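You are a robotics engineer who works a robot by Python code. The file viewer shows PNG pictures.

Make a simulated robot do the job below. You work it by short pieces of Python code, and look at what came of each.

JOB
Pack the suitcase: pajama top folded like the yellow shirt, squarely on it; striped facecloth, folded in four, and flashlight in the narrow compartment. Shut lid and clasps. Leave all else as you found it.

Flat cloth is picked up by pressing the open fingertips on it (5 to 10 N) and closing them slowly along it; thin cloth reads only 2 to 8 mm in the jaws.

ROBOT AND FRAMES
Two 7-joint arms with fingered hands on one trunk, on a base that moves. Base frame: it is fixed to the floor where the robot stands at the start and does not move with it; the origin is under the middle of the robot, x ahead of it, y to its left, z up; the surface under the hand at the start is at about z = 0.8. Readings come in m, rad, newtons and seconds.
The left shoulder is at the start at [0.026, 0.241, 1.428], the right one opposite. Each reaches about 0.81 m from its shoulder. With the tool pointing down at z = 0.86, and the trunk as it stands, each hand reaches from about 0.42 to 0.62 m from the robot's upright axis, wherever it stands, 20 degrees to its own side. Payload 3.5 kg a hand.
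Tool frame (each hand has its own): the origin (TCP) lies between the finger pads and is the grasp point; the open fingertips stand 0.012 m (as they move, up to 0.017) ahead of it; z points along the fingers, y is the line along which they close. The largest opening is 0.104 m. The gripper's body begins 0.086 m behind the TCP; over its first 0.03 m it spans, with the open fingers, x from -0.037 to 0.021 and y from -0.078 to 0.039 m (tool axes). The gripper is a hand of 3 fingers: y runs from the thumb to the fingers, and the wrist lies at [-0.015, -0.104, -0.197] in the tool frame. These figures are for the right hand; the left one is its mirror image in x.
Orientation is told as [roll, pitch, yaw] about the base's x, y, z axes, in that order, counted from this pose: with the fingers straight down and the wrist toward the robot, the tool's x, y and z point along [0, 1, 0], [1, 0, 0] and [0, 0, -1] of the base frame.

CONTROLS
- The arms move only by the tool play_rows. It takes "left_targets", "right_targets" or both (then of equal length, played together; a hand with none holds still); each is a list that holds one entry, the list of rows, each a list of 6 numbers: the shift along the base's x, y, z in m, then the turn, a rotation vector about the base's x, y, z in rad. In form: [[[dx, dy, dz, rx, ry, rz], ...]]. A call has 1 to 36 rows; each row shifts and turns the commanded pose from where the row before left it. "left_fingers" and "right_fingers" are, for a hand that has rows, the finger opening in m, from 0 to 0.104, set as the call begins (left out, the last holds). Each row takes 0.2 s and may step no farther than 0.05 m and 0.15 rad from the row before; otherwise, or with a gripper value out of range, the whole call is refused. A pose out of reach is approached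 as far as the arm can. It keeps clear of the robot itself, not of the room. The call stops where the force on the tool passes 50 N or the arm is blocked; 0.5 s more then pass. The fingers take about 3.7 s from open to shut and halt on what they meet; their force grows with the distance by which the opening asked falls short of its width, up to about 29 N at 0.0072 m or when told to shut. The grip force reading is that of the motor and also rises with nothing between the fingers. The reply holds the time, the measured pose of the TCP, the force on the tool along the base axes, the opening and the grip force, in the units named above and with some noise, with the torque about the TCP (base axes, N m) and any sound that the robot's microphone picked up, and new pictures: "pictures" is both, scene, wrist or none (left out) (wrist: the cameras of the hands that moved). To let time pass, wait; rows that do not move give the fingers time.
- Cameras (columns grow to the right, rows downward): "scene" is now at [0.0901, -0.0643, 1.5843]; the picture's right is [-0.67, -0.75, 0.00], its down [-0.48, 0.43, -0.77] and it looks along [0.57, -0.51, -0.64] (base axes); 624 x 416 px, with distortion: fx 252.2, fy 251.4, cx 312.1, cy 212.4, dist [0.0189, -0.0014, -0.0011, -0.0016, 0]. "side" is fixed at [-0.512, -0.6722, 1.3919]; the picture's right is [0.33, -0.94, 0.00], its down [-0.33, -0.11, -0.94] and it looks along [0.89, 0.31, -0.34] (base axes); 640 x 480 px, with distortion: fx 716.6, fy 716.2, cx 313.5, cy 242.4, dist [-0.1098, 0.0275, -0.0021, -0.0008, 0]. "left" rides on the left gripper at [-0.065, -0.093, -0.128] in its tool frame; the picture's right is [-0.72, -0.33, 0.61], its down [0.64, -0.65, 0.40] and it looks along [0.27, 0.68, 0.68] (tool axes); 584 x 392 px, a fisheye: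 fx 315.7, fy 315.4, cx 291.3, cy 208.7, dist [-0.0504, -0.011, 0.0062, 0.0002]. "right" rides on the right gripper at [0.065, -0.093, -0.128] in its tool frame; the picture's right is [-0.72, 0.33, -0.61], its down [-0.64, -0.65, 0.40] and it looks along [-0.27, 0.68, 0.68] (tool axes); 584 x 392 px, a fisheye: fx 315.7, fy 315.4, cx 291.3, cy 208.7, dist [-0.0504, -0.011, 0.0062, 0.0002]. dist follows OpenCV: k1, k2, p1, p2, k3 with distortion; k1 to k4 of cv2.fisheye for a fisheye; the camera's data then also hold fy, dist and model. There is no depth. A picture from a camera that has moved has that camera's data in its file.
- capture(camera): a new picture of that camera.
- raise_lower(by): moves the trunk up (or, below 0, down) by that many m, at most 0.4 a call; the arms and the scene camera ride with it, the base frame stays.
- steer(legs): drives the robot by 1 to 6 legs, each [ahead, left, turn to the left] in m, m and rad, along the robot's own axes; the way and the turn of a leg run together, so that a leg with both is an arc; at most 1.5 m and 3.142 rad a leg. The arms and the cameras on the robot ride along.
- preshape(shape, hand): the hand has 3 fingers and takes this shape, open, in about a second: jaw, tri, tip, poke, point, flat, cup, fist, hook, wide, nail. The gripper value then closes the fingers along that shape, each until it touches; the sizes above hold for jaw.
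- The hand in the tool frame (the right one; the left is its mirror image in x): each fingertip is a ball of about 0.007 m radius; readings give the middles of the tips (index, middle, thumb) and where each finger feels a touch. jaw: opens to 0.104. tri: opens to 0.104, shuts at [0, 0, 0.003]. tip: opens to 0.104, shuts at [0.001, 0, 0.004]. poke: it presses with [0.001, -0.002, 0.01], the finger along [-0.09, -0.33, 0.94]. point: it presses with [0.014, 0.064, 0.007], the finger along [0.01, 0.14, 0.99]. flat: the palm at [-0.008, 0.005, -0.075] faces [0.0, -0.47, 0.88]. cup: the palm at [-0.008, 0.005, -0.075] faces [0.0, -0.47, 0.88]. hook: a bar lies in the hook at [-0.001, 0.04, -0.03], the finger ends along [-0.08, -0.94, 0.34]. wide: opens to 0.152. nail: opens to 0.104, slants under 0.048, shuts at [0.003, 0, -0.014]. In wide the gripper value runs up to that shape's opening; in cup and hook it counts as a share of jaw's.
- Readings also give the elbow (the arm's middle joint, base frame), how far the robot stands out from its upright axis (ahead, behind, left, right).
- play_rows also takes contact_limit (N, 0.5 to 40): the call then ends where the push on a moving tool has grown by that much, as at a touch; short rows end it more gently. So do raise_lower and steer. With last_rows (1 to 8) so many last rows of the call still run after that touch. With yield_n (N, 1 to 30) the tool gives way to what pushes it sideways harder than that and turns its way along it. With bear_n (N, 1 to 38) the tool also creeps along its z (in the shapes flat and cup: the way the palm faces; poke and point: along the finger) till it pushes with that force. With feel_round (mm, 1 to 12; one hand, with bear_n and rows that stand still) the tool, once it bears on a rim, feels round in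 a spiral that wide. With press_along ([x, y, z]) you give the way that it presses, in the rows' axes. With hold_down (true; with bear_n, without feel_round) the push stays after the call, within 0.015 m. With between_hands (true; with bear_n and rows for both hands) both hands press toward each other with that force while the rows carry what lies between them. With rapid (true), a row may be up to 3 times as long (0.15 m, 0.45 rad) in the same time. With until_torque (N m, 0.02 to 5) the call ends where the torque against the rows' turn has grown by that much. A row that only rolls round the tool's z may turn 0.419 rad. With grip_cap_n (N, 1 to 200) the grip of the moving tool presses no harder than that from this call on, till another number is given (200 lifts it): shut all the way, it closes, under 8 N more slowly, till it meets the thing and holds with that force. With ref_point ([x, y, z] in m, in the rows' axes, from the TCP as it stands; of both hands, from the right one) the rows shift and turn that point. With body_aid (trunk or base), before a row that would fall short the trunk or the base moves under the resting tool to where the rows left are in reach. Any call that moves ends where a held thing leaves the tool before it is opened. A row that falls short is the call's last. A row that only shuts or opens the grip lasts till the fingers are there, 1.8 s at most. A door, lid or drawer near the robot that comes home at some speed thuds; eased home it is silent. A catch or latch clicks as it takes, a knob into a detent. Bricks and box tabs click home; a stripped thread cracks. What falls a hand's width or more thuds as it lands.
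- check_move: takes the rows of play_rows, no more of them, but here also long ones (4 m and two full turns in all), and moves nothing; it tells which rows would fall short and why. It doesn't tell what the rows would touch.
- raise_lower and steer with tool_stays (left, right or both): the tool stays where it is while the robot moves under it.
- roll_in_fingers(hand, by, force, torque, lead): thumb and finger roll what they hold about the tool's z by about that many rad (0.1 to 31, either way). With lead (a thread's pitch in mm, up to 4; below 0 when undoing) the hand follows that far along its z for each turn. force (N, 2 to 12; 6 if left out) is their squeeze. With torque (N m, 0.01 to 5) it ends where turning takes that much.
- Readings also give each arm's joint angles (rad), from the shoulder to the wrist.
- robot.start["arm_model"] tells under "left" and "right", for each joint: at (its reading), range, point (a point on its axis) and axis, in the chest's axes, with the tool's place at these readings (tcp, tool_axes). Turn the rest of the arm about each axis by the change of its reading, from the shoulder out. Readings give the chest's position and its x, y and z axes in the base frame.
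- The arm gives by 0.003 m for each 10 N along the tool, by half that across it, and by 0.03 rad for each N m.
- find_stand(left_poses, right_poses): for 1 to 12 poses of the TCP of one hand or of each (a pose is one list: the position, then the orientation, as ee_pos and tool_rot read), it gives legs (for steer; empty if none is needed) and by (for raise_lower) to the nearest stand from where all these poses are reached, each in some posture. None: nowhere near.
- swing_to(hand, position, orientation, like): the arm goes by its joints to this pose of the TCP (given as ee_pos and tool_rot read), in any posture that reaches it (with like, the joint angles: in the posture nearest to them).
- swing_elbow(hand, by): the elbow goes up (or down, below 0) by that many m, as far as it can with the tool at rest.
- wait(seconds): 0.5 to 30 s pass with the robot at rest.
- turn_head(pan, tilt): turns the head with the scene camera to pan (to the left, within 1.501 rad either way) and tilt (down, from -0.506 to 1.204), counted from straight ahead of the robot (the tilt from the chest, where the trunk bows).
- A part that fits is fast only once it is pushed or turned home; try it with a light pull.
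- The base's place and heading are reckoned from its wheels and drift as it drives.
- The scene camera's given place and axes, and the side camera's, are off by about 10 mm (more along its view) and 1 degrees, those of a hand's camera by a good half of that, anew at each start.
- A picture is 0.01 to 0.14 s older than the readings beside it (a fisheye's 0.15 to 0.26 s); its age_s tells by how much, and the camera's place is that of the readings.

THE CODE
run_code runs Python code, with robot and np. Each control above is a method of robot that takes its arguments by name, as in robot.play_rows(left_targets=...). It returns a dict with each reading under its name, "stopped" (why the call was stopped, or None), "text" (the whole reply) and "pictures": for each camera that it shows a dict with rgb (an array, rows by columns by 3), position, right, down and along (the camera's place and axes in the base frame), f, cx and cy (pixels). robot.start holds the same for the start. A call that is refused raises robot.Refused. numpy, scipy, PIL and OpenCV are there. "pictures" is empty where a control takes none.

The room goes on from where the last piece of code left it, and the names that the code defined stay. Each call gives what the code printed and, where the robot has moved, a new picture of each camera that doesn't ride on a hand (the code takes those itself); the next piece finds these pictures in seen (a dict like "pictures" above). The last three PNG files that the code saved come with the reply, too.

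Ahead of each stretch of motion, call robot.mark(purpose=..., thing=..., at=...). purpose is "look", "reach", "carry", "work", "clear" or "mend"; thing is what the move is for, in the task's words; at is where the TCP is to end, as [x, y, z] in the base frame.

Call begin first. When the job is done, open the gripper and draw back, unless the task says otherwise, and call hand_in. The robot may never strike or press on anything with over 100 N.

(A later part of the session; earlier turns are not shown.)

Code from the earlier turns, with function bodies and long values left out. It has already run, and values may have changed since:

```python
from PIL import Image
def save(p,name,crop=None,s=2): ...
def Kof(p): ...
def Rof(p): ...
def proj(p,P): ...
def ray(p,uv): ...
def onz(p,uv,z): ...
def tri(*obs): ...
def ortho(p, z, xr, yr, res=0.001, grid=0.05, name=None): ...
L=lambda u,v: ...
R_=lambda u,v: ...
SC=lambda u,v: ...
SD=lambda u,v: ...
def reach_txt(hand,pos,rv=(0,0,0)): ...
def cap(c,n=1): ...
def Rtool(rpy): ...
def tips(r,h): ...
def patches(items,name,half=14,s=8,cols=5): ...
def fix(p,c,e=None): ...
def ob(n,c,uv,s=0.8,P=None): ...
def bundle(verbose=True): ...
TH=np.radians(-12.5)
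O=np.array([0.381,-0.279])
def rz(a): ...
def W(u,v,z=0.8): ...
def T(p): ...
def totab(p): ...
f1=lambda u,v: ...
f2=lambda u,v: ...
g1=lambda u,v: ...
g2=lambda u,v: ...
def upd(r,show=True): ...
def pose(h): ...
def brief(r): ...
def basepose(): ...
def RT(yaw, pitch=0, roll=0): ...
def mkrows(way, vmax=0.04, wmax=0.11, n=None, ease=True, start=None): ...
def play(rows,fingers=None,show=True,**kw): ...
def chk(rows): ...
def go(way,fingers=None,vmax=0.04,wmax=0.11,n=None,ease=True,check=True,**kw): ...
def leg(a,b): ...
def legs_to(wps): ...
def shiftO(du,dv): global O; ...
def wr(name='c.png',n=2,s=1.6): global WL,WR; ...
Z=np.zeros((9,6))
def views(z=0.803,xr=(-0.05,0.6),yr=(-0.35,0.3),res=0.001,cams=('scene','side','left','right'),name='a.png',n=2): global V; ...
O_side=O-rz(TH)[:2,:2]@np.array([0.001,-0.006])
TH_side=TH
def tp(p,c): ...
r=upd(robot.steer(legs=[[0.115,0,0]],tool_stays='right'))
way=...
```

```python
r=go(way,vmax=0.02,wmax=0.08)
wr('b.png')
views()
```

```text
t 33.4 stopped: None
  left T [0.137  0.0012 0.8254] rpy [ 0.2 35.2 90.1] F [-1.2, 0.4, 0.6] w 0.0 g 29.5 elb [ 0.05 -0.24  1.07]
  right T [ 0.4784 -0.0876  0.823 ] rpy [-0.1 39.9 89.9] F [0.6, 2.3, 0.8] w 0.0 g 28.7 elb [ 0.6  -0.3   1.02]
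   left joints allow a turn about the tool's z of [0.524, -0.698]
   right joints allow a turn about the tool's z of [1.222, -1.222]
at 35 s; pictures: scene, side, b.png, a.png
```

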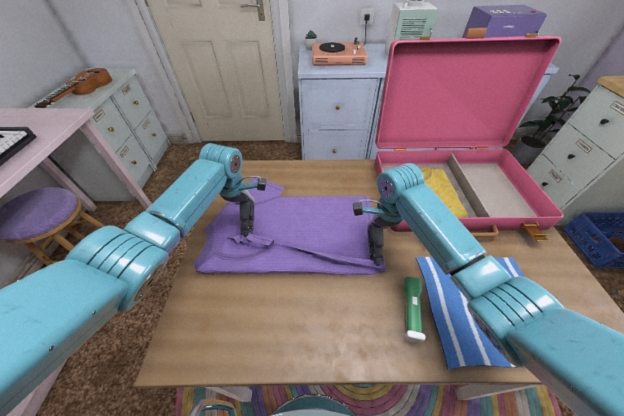

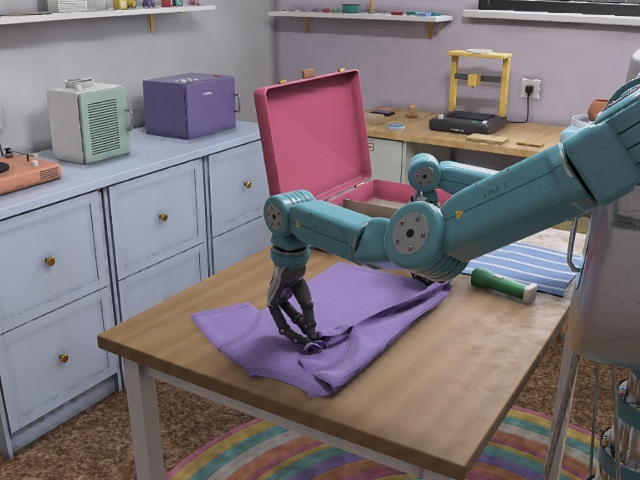

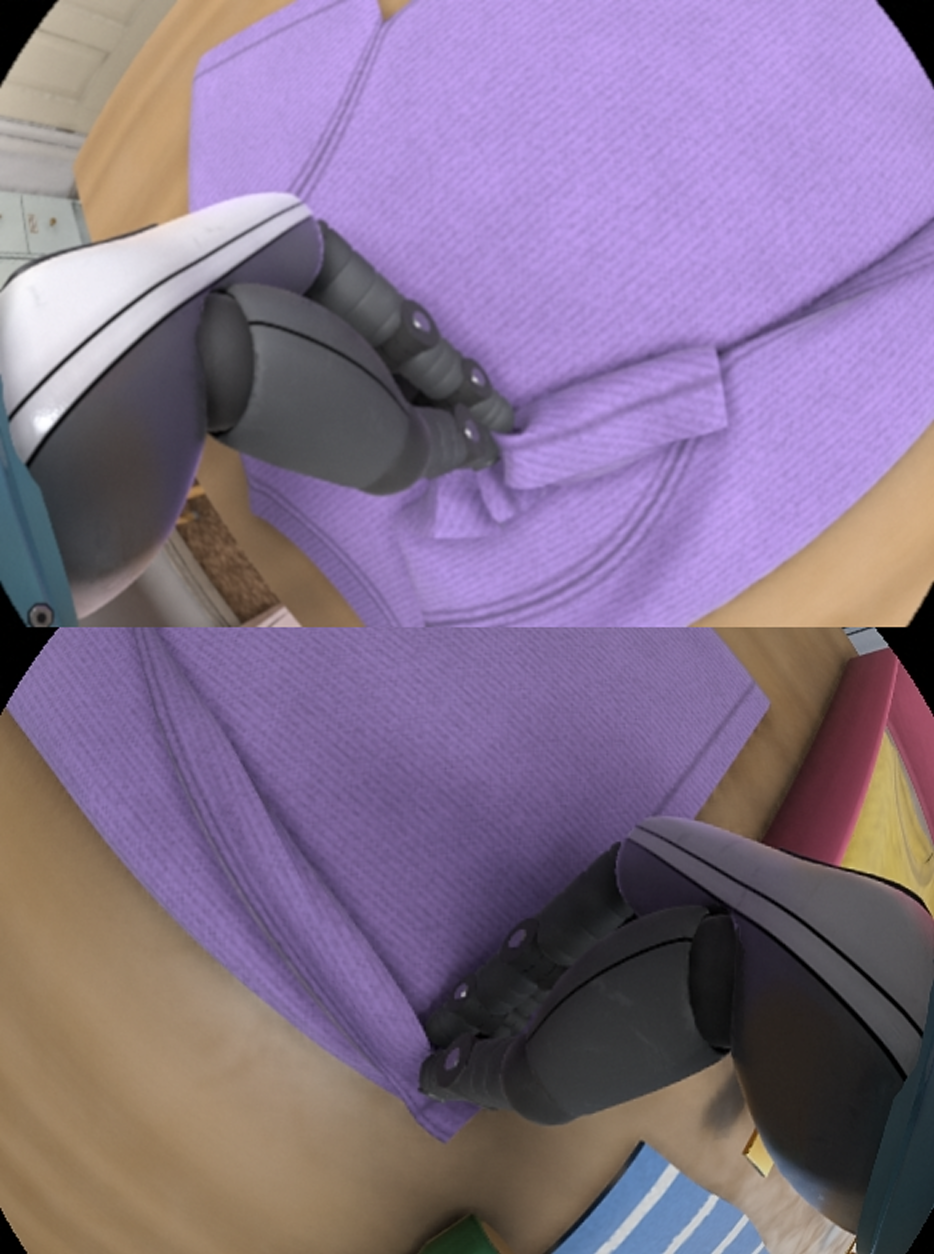

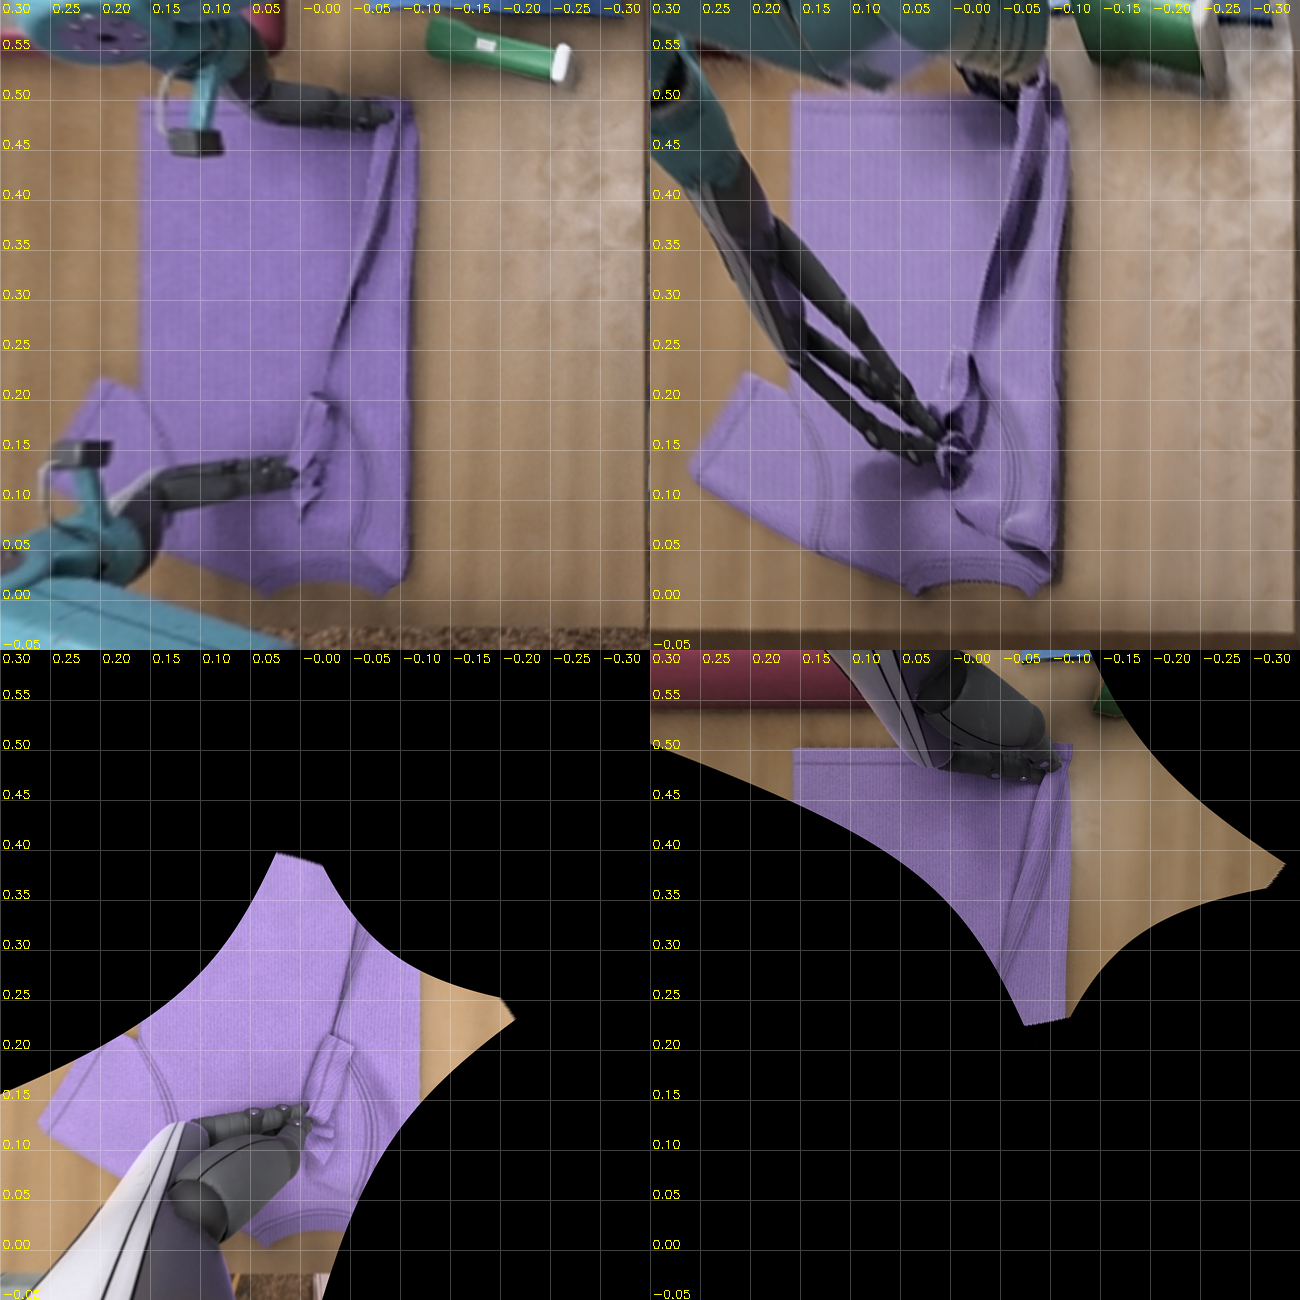

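```python
robot.mark(purpose='clear',thing='pajama top',at=W(0.137,0.07,0.88).tolist())
def cat(*rs): return {h:np.vstack([r[h] for r in rs]) for h in rs[0]}
def lin(d,n): return np.tile(np.r_[rz(TH)@np.array(d,float)/n,0,0,0],(n,1))
a={h:lin([0,0,0.006],3) for h in('left','right')}
stt={h:(pose(h)[0]+[0,0,0.006],pose(h)[1]) for h in a}
way={'left':[(W(0.137,0.04,0.836),RT(90,-18)),(W(0.137,0.075,0.845),RT(90,0)),(W(0.137,0.10,0.89),RT(90,0))],
     'right':[(W(0.478,-0.048,0.834),RT(90,-20)),(W(0.478,-0.01,0.845),RT(90,0)),(W(0.474,0.04,0.89),RT(90,0))]}
rows=cat(a,mkrows(way,0.02,0.09,start=stt))
print(chk(rows))
r=play(rows,{'left':0.03,'right':0.03})
wr('b.png')
views()
```

```text
every row is in reach
t 39.1 stopped: None
  left T [0.1365 0.1003 0.8894] rpy [-0.2  0.  89.8] F [-0.2, 0.2, -0.3] w 0.0315 g 0.2 elb [ 0.02 -0.26  1.05]
  right T [0.4739 0.0403 0.8903] rpy [-0.1  0.2 89.9] F [0.0, 0.3, -0.6] w 0.0315 g 0.0 elb [ 0.62 -0.3   1.02]
   left joints allow a turn about the tool's z of [1.047, -1.047]
   right joints allow a turn about the tool's z of [1.571, -1.571]
at 39 s; pictures: scene, side, b.png, a.png
```

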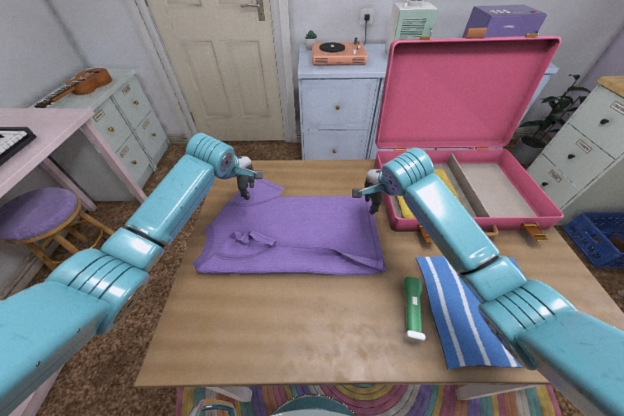

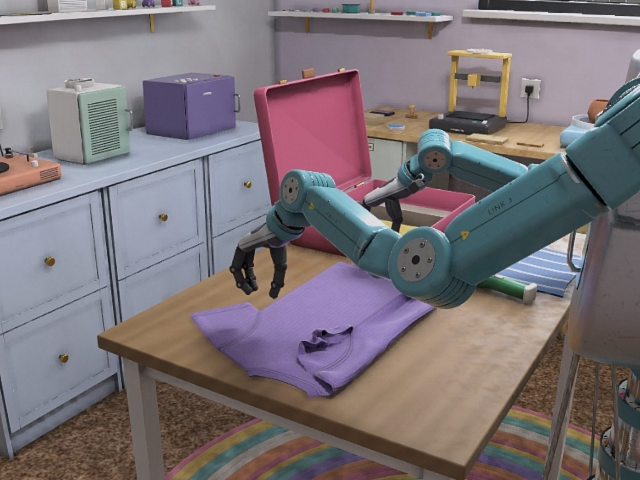

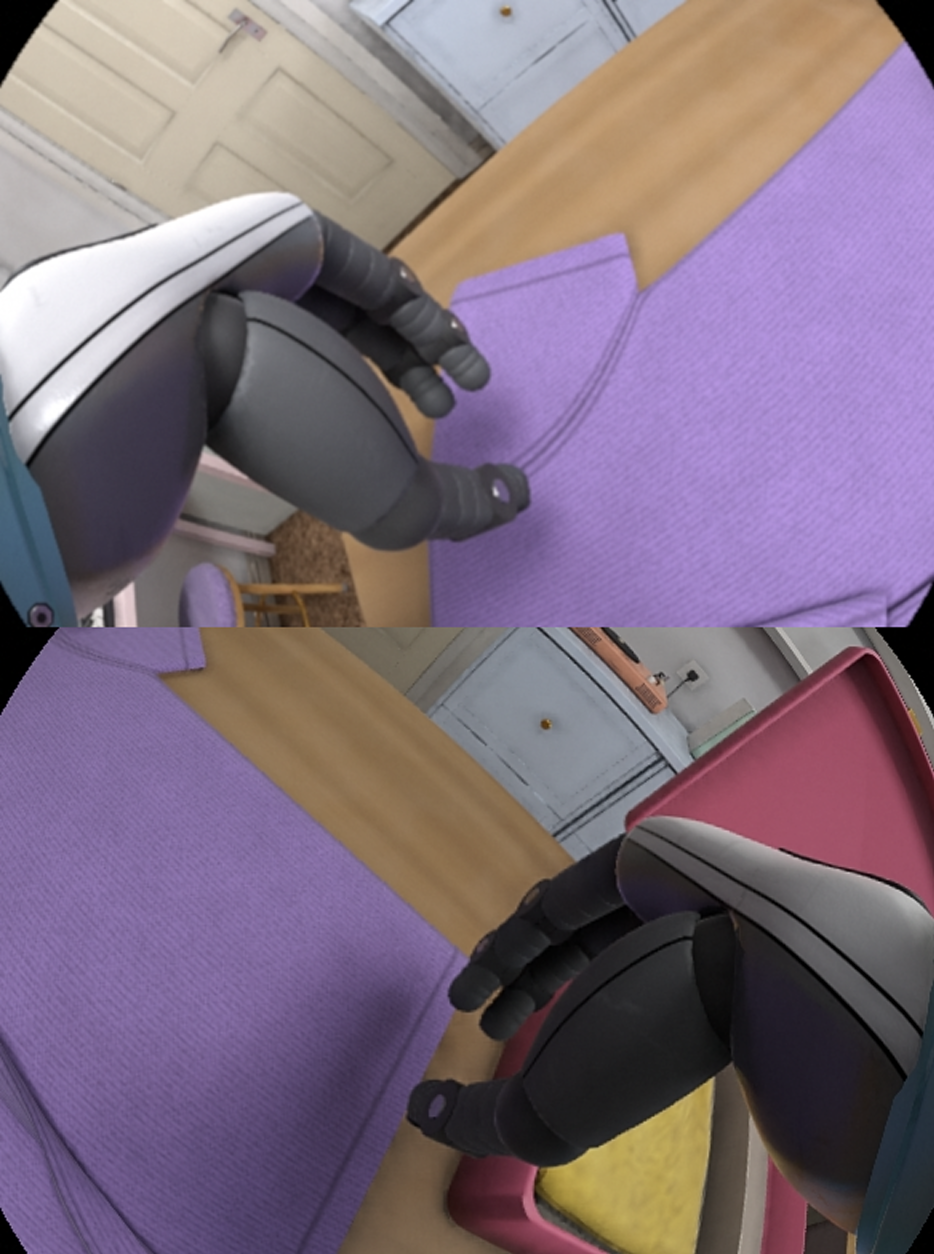

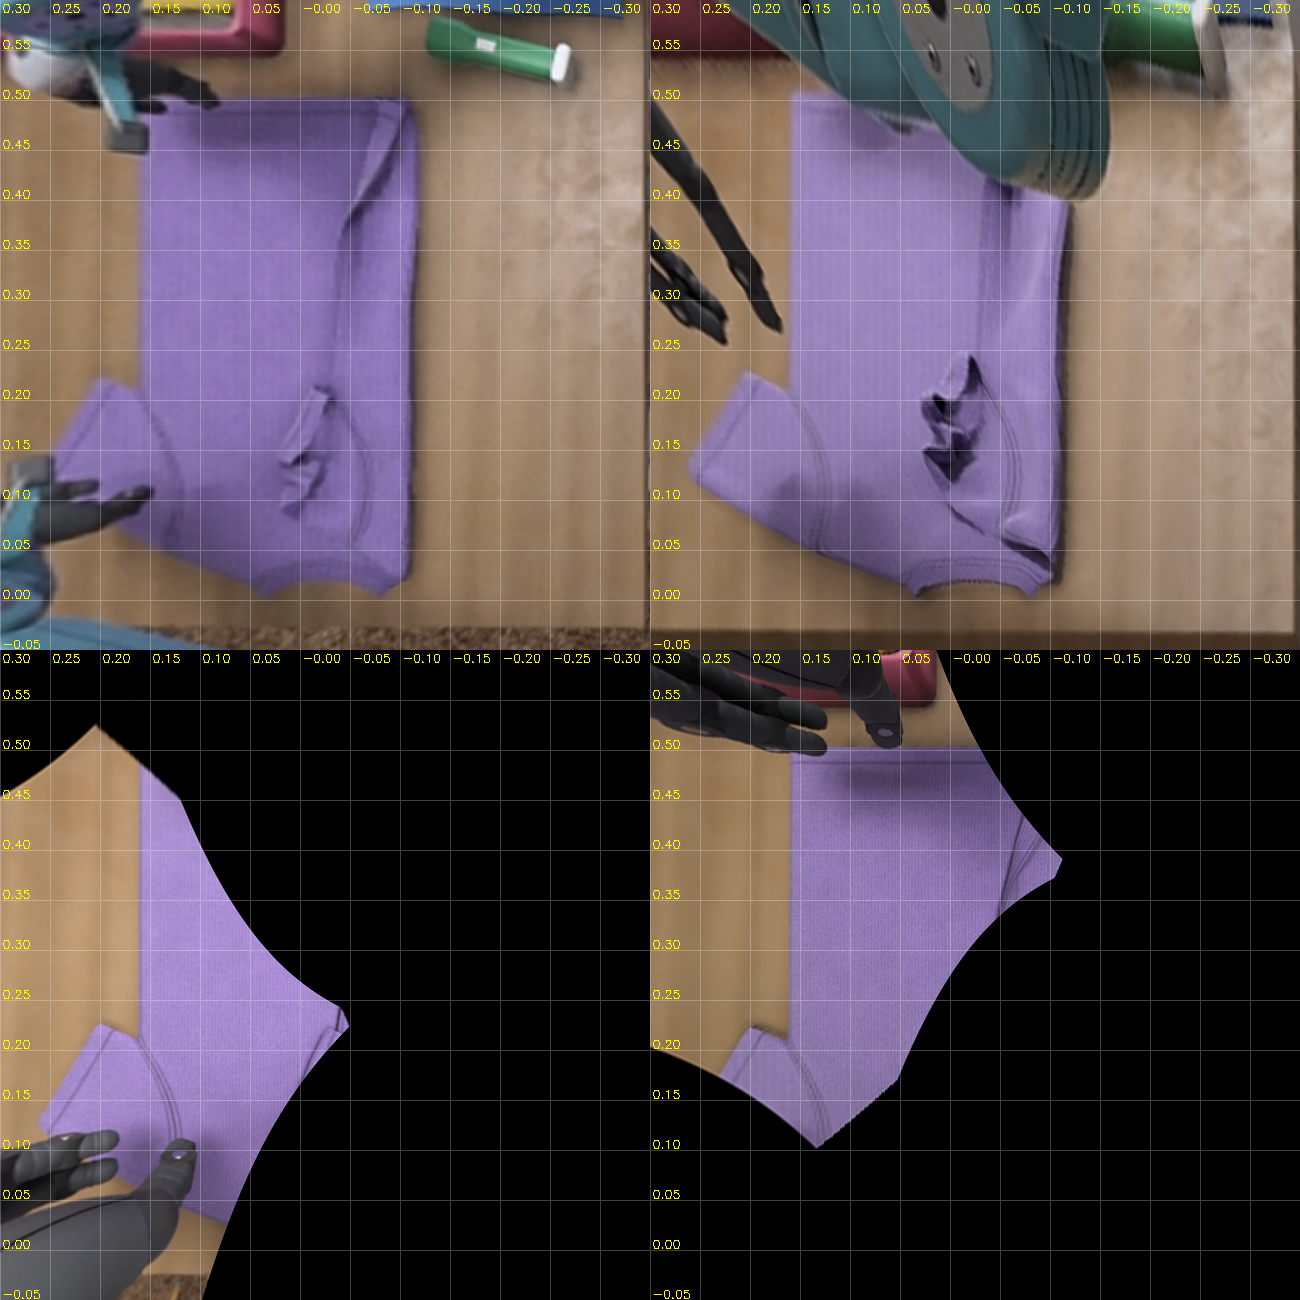

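```python
V={c:cap(c,6) for c in('scene','side')}
save(V['side'],'a.png',(270,290,440,405),7)
save(V['scene'],'b.png',(190,215,395,285),6)
```

```text
at 39 s; pictures: a.png, b.png
```

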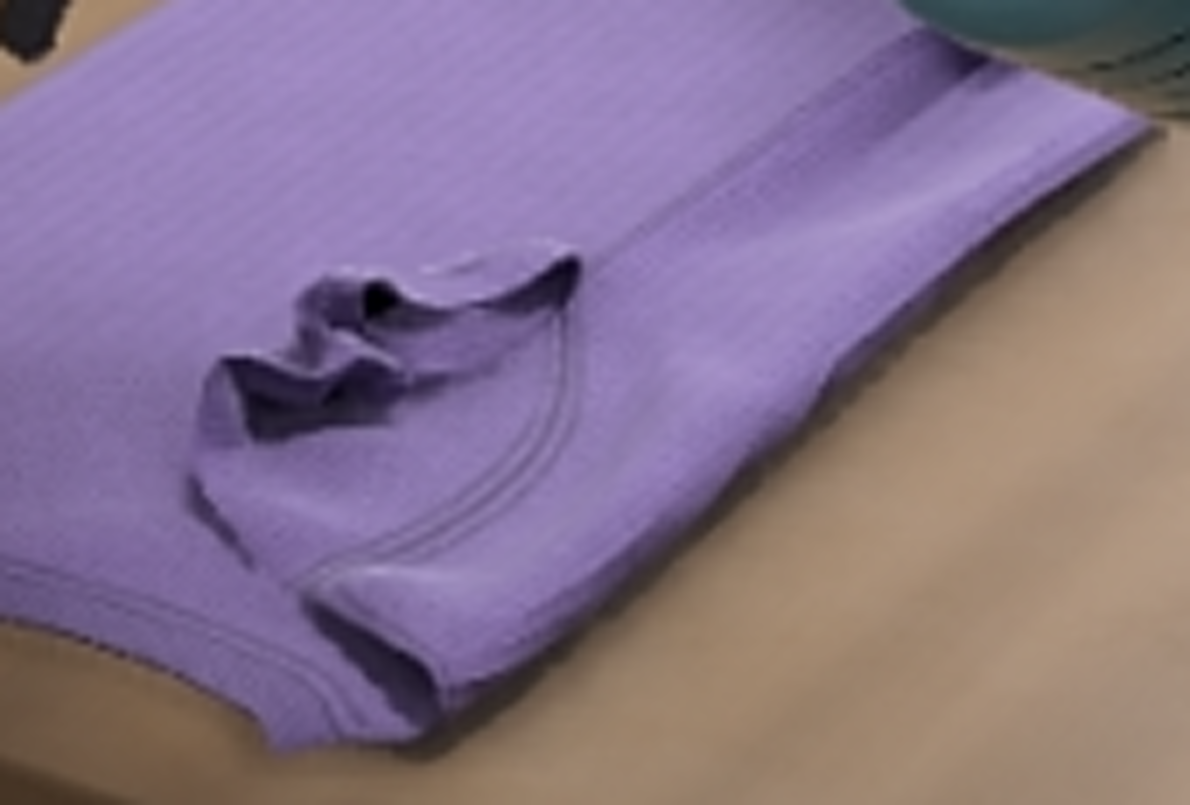

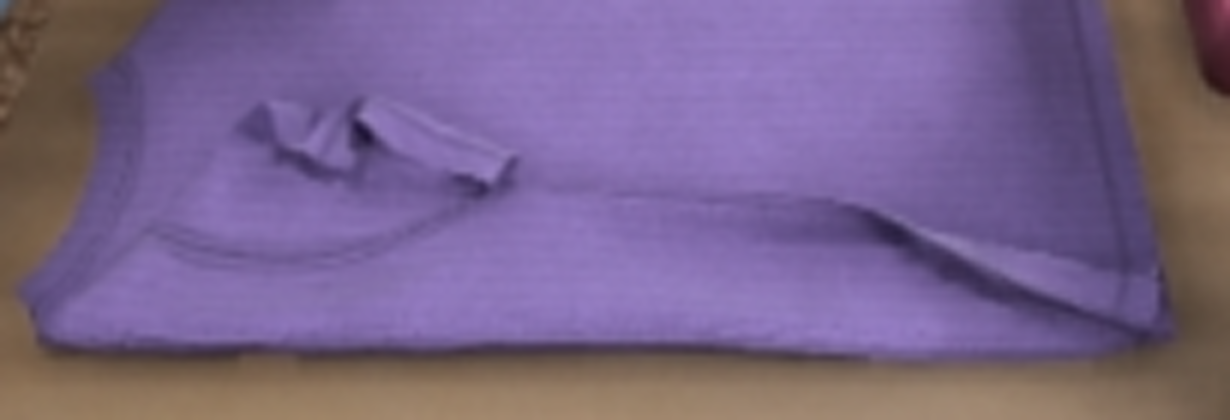

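```python
robot.mark(purpose='mend',thing='pajama top',at=W(0.135,0.075,0.821).tolist())
R9=RT(90)
way={'left':[(W(0.15,-0.04,0.875),R9),(W(0.16,-0.068,0.845),R9),(W(0.16,-0.064,0.8215),R9)],
     'right':[(W(0.41,-0.07,0.875),R9),(W(0.392,-0.093,0.845),R9),(W(0.395,-0.091,0.8215),R9)]}
a=mkrows(way,0.035)
stt={h:way[h][-1] for h in way}
way={'left':[(W(0.152,-0.015,0.8205),R9),(W(0.142,0.035,0.8205),R9),(W(0.135,0.075,0.823),R9),(W(0.135,0.10,0.87),R9)],
     'right':[(W(0.44,-0.072,0.8205),R9),(W(0.475,-0.045,0.8205),R9),(W(0.483,-0.005,0.823),R9),(W(0.478,0.03,0.87),R9)]}
rows=cat(a,mkrows(way,0.016,start=stt)); print(len(rows['left']),chk(rows))
r=play(rows,{'left':0.0,'right':0.0})
V={c:cap(c,4) for c in('scene','side')}
save(V['side'],'a.png',(270,270,460,405),6)
ortho(tp(V['scene'],'scene'),0.806,(-0.05,0.6),(-0.25,0.3),res=0.0007,name='b.png')
```

```text
23 every row is in reach
t 44.2 stopped: None
  left T [0.1348 0.0993 0.8701] rpy [ 0.  -0.3 90.1] F [-0.4, 0.2, -0.2] w 0.0 g 2.6 elb [ 0.02 -0.26  1.05]
  right T [0.4774 0.0302 0.8697] rpy [ 0.  -0.1 90. ] F [0.4, -0.2, -0.3] w 0.0 g 2.5 elb [ 0.63 -0.31  1.01]
   left joints allow a turn about the tool's z of [1.047, -1.047]
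   right joints allow a turn about the tool's z of [1.745, -1.571]
at 44 s; pictures: scene, side, a.png, b.png
```

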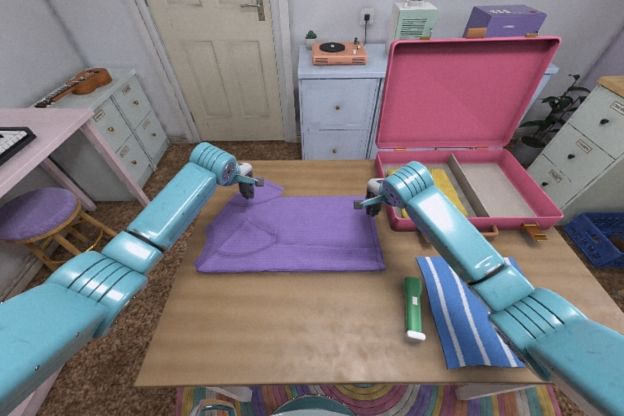

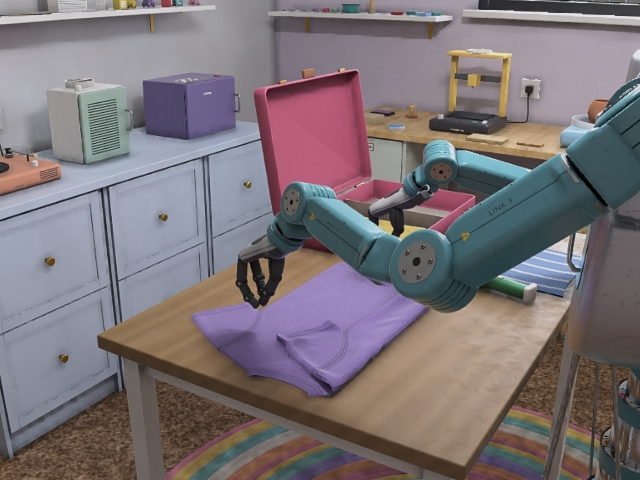

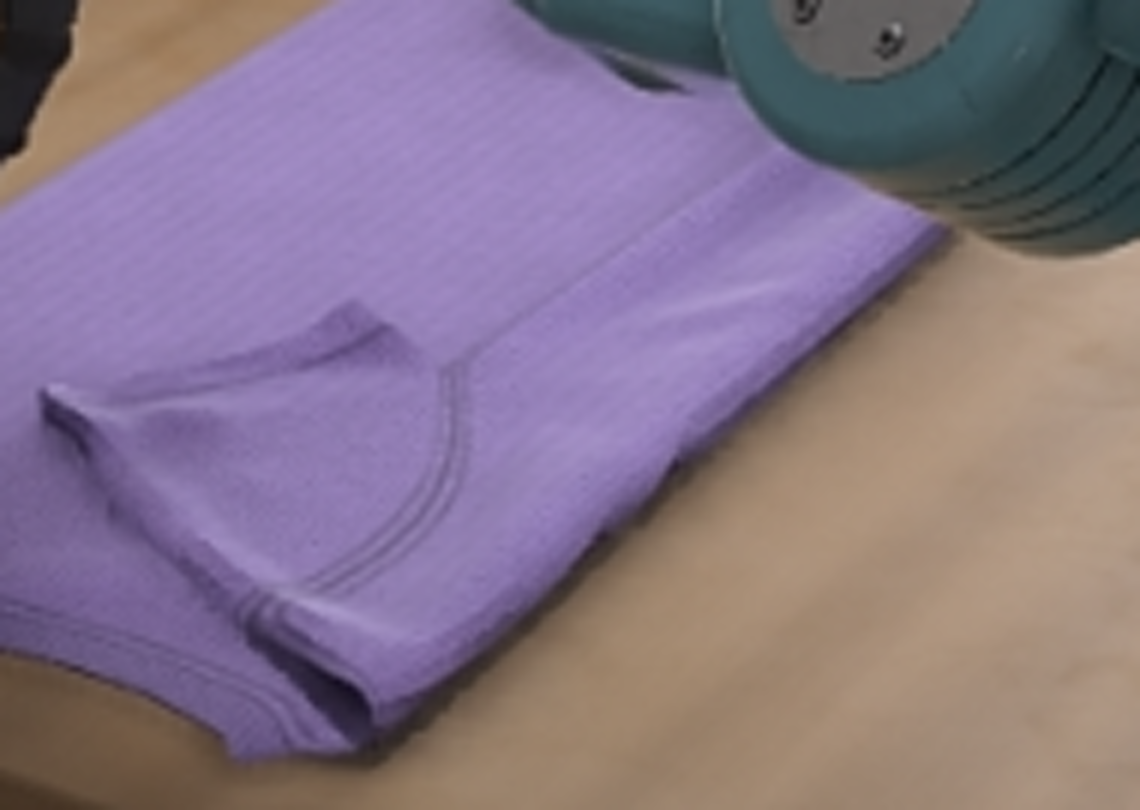

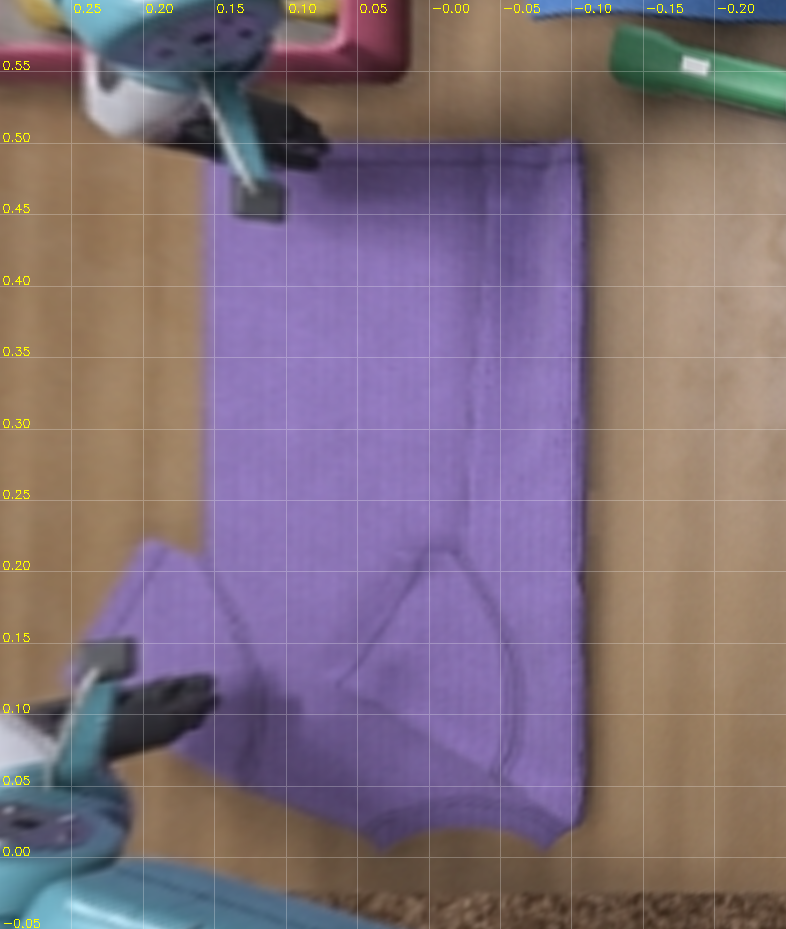

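```python
sd=tp(V['side'],'side'); b=basepose(); print(b)
for uv in [(567,335),(570,310),(585,240),(568,250),(585,358),(598,365),(588,470),(606,430)]:
    v=ray(sd,uv)[0]
    print(uv,[(sd['position']+v*(u-sd['position'][0])/v[0]).round(3).tolist() for u in (b[0]-0.16,b[0]-0.1,b[0])])
save(V['side'],'a.png',(500,150,640,480),3.5)
for pos in [(0.137,0.223),(0.15,0.21)]:
    rows=mkrows({'left':[(W(*pos,0.812),R9)],'right':[(W(0.478,0.133,0.812),R9)]},ease=False)
    print(chk(rows))
```

```text
[ 0.31003895 -0.54688442  1.56416616]
(567, 335) [[0.15, -0.416, 0.934], [0.21, -0.406, 0.904], [0.31, -0.388, 0.854]]
(570, 310) [[0.15, -0.415, 0.973], [0.21, -0.405, 0.945], [0.31, -0.387, 0.9]]
(585, 240) [[0.15, -0.422, 1.077], [0.21, -0.412, 1.057], [0.31, -0.395, 1.022]]
(568, 250) [[0.15, -0.402, 1.059], [0.21, -0.39, 1.037], [0.31, -0.371, 1.001]]
(585, 358) [[0.15, -0.445, 0.906], [0.21, -0.437, 0.874], [0.31, -0.422, 0.821]]
(598, 365) [[0.15, -0.464, 0.9], [0.21, -0.457, 0.868], [0.31, -0.444, 0.814]]
(588, 470) [[0.15, -0.476, 0.724], [0.21, -0.47, 0.68], [0.31, -0.459, 0.608]]
(606, 430) [[0.15, -0.491, 0.8], [0.21, -0.485, 0.762], [0.31, -0.475, 0.697]]
left hand would fall short: row 3, 4 (row 3: the arm is stretched; short by 0.034 m and 0.0 rad; the last pose is in reach with the trunk moved by -0.25 m; with body_aid the robot looks for a place from which the rows are in reach)
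left hand would fall short: row 3, 4 (row 3: the arm is stretched; short by 0.028 m and 0.0 rad; the last pose is in reach with the trunk moved by -0.2 m; with body_aid the robot looks for a place from which the rows are in reach)
at 44 s; pictures: scene, side, a.png
```

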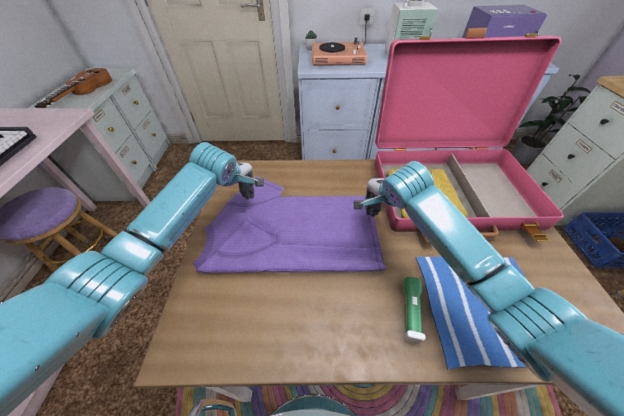

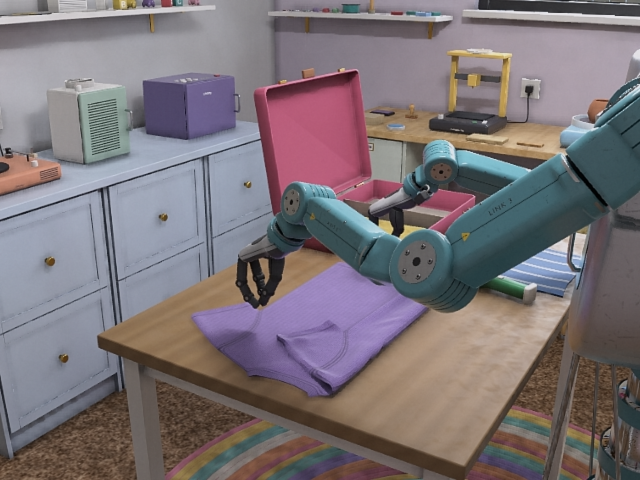

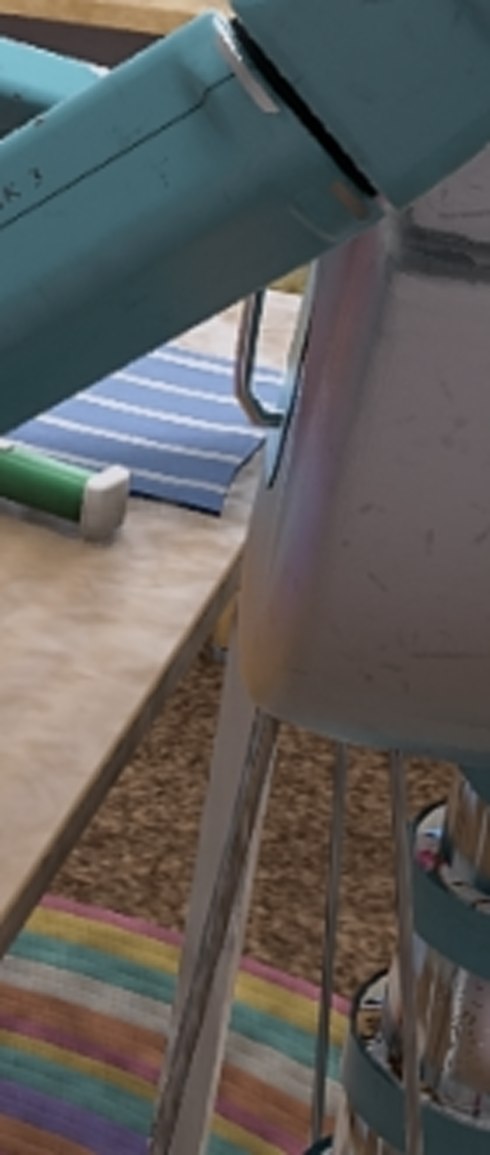

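```python
robot.mark(purpose='reach',thing='pajama top',at=W(0.138,0.222,0.814).tolist())
r=go({'left':[(W(0.138,0.14,0.85),RT(90,2))],'right':[(W(0.478,0.112,0.85),RT(90,1))]},{'left':0.026,'right':0.026},vmax=0.025)
r=upd(robot.raise_lower(by=-0.15,tool_stays='both')); print(r['chest position'],r['chest axes'],r['trunk travel left (down, up)'])
sd=tp(cap('side',2),'side'); save(sd,'b.png',(440,150,640,480),3)
rows=mkrows({'left':[(W(0.138,0.222-0.02,0.812),RT(90,2))]},ease=False); print(chk(rows))
rows=mkrows({'left':[(W(0.138,0.222,0.812),RT(90,2))]},ease=False); print(chk(rows))
views(xr=(0.0,0.56),yr=(-0.15,0.32),res=0.0008)
```

```text
t 45.8 stopped: None
  left T [0.1381 0.14   0.8501] rpy [ 0.  -1.7 90. ] F [-0.1, 0.2, 0.8] w 0.0237 g 0.2 elb [ 0.05 -0.24  1.07]
  right T [0.4783 0.1116 0.8502] rpy [ 0.  -0.6 90. ] F [-0.3, 0.3, 0.0] w 0.0255 g 0.0 elb [ 0.58 -0.26  1.05]
   left joints allow a turn about the tool's z of [0.524, -0.698]
   right joints allow a turn about the tool's z of [0.873, -0.873]
t 48.6 stopped: None
  left T [0.1384 0.14   0.8517] rpy [ 0.  -1.9 90.1] F [-0.2, 0.0, -0.1] w 0.0235 g 0.1 elb [ 0.01 -0.2   0.93]
  right T [0.4786 0.1111 0.8517] rpy [ 0.1 -1.  90. ] F [-0.1, 0.2, 0.0] w 0.0255 g 0.0 elb [ 0.62 -0.21  0.92]
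[0.583, -0.8034, 1.0973] [[0.217, 0.9485, -0.2306], [-0.9748, 0.223, 0.0], [0.0514, 0.2248, 0.973]] [-0.19, 0.564]
every row is in reach
every row is in reach
at 49 s; pictures: scene, side, b.png, a.png
```

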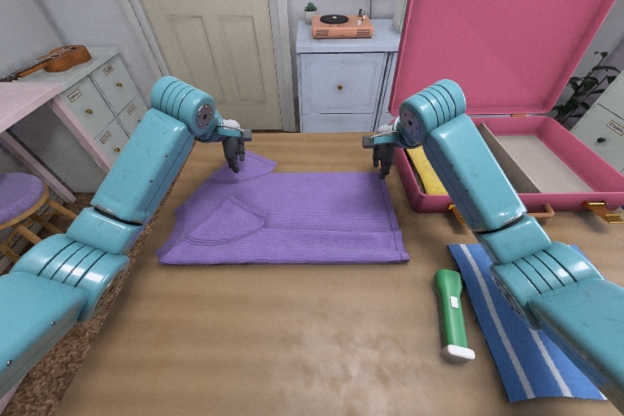

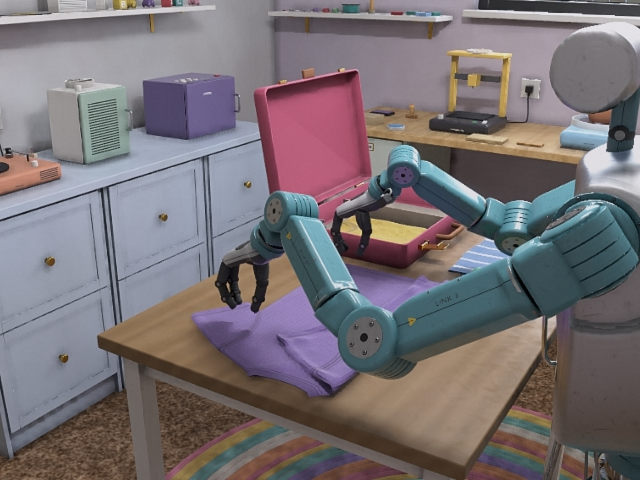

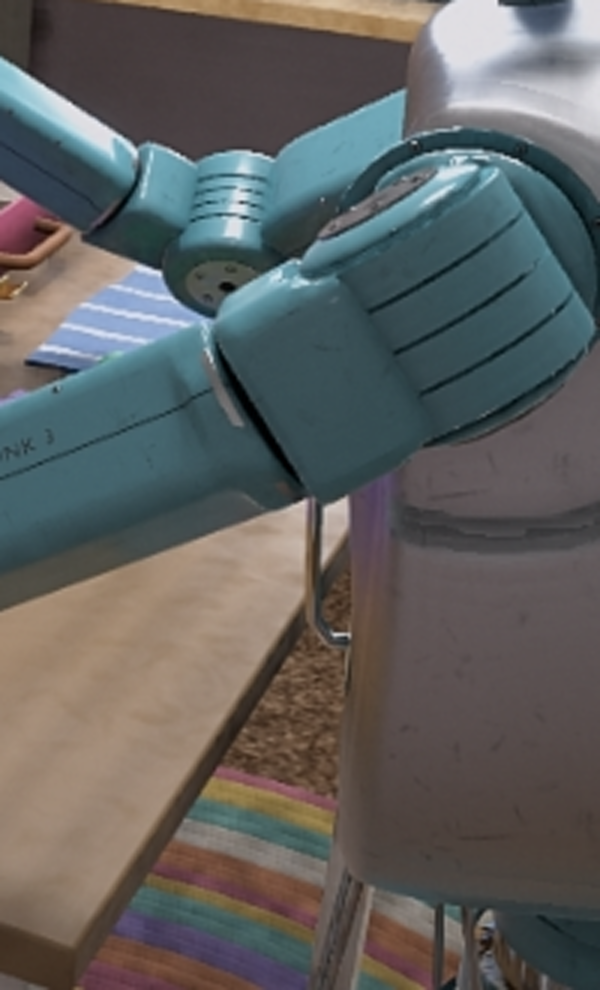

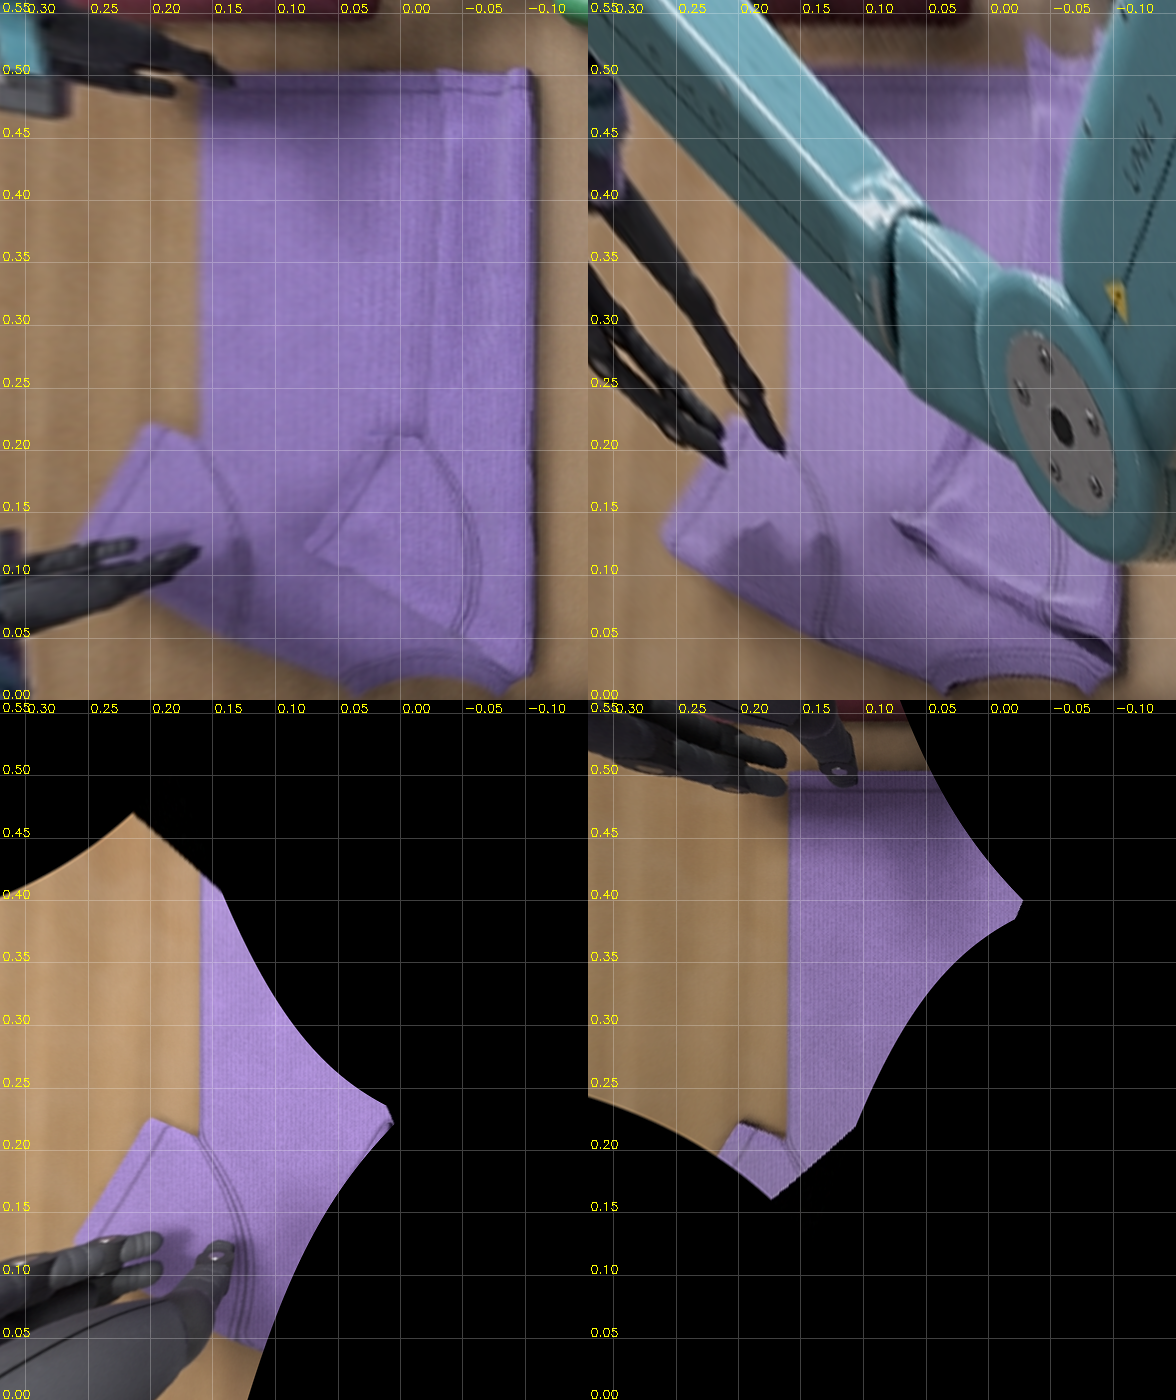

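```python
way={'left':[(W(0.135,0.205,0.84),RT(90,2)),(W(0.134,0.224,0.818),RT(90,1.5))],'right':[(W(0.478,0.130,0.836),RT(90,1)),(W(0.478,0.134,0.818),RT(90,1))]}
r=go(way,vmax=0.022)
Z=np.zeros((4,6)); r=play({'left':Z,'right':Z},bear_n=7)
wr('a.png')
Z=np.zeros((7,6)); r=play({'left':Z,'right':Z},{'left':0,'right':0},bear_n=7)
wr('b.png')
views(xr=(0.0,0.56),yr=(-0.15,0.32),res=0.0008,name='c.png')
```

```text
t 50.5 stopped: None
  left T [0.1344 0.2241 0.8168] rpy [-0.  -1.5 90. ] F [0.0, -0.1, 0.4] w 0.0235 g 0.0 elb [ 0.06 -0.16  0.99]
  right T [0.4773 0.1344 0.817 ] rpy [ 0.  -0.9 90. ] F [-0.2, 0.2, 0.0] w 0.0255 g 0.0 elb [ 0.61 -0.21  0.91]
   left joints allow a turn about the tool's z of [0.524, -0.524]
   right joints allow a turn about the tool's z of [1.396, -1.396]
t 51.9 stopped: None
  left T [0.1344 0.2242 0.813 ] rpy [ 0.  -1.7 90. ] F [-0.3, 0.5, 5.4] w 0.029 g 2.8 elb [ 0.06 -0.16  0.99]
  right T [0.4773 0.1346 0.8138] rpy [ 0.1 -0.9 90. ] F [-0.1, -1.1, 8.2] w 0.0262 g 0.0 elb [ 0.61 -0.21  0.91]
   left_mean force [-0.2, 0.08, 4.46]
   right_mean force [-0.02, -0.5, 5.34]
   left joints allow a turn about the tool's z of [0.349, -0.524]
   right joints allow a turn about the tool's z of [1.396, -1.396]
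t 54.8 stopped: None
  left T [0.1357 0.2248 0.8108] rpy [ 0.  -1.9 89.9] F [0.7, 0.3, 6.8] w 0.0 g 29.0 elb [ 0.06 -0.16  0.99]
  right T [0.4771 0.134  0.8143] rpy [ 0.1 -1.  90. ] F [0.0, -1.9, 6.7] w 0.0 g 29.6 elb [ 0.61 -0.21  0.91]
   left_mean force [0.8, 0.7, 6.49]
   right_mean force [-0.74, -1.5, 6.72]
   left joints allow a turn about the tool's z of [0.349, -0.524]
   right joints allow a turn about the tool's z of [1.396, -1.396]
at 55 s; pictures: scene, side, a.png, b.png, c.png
```

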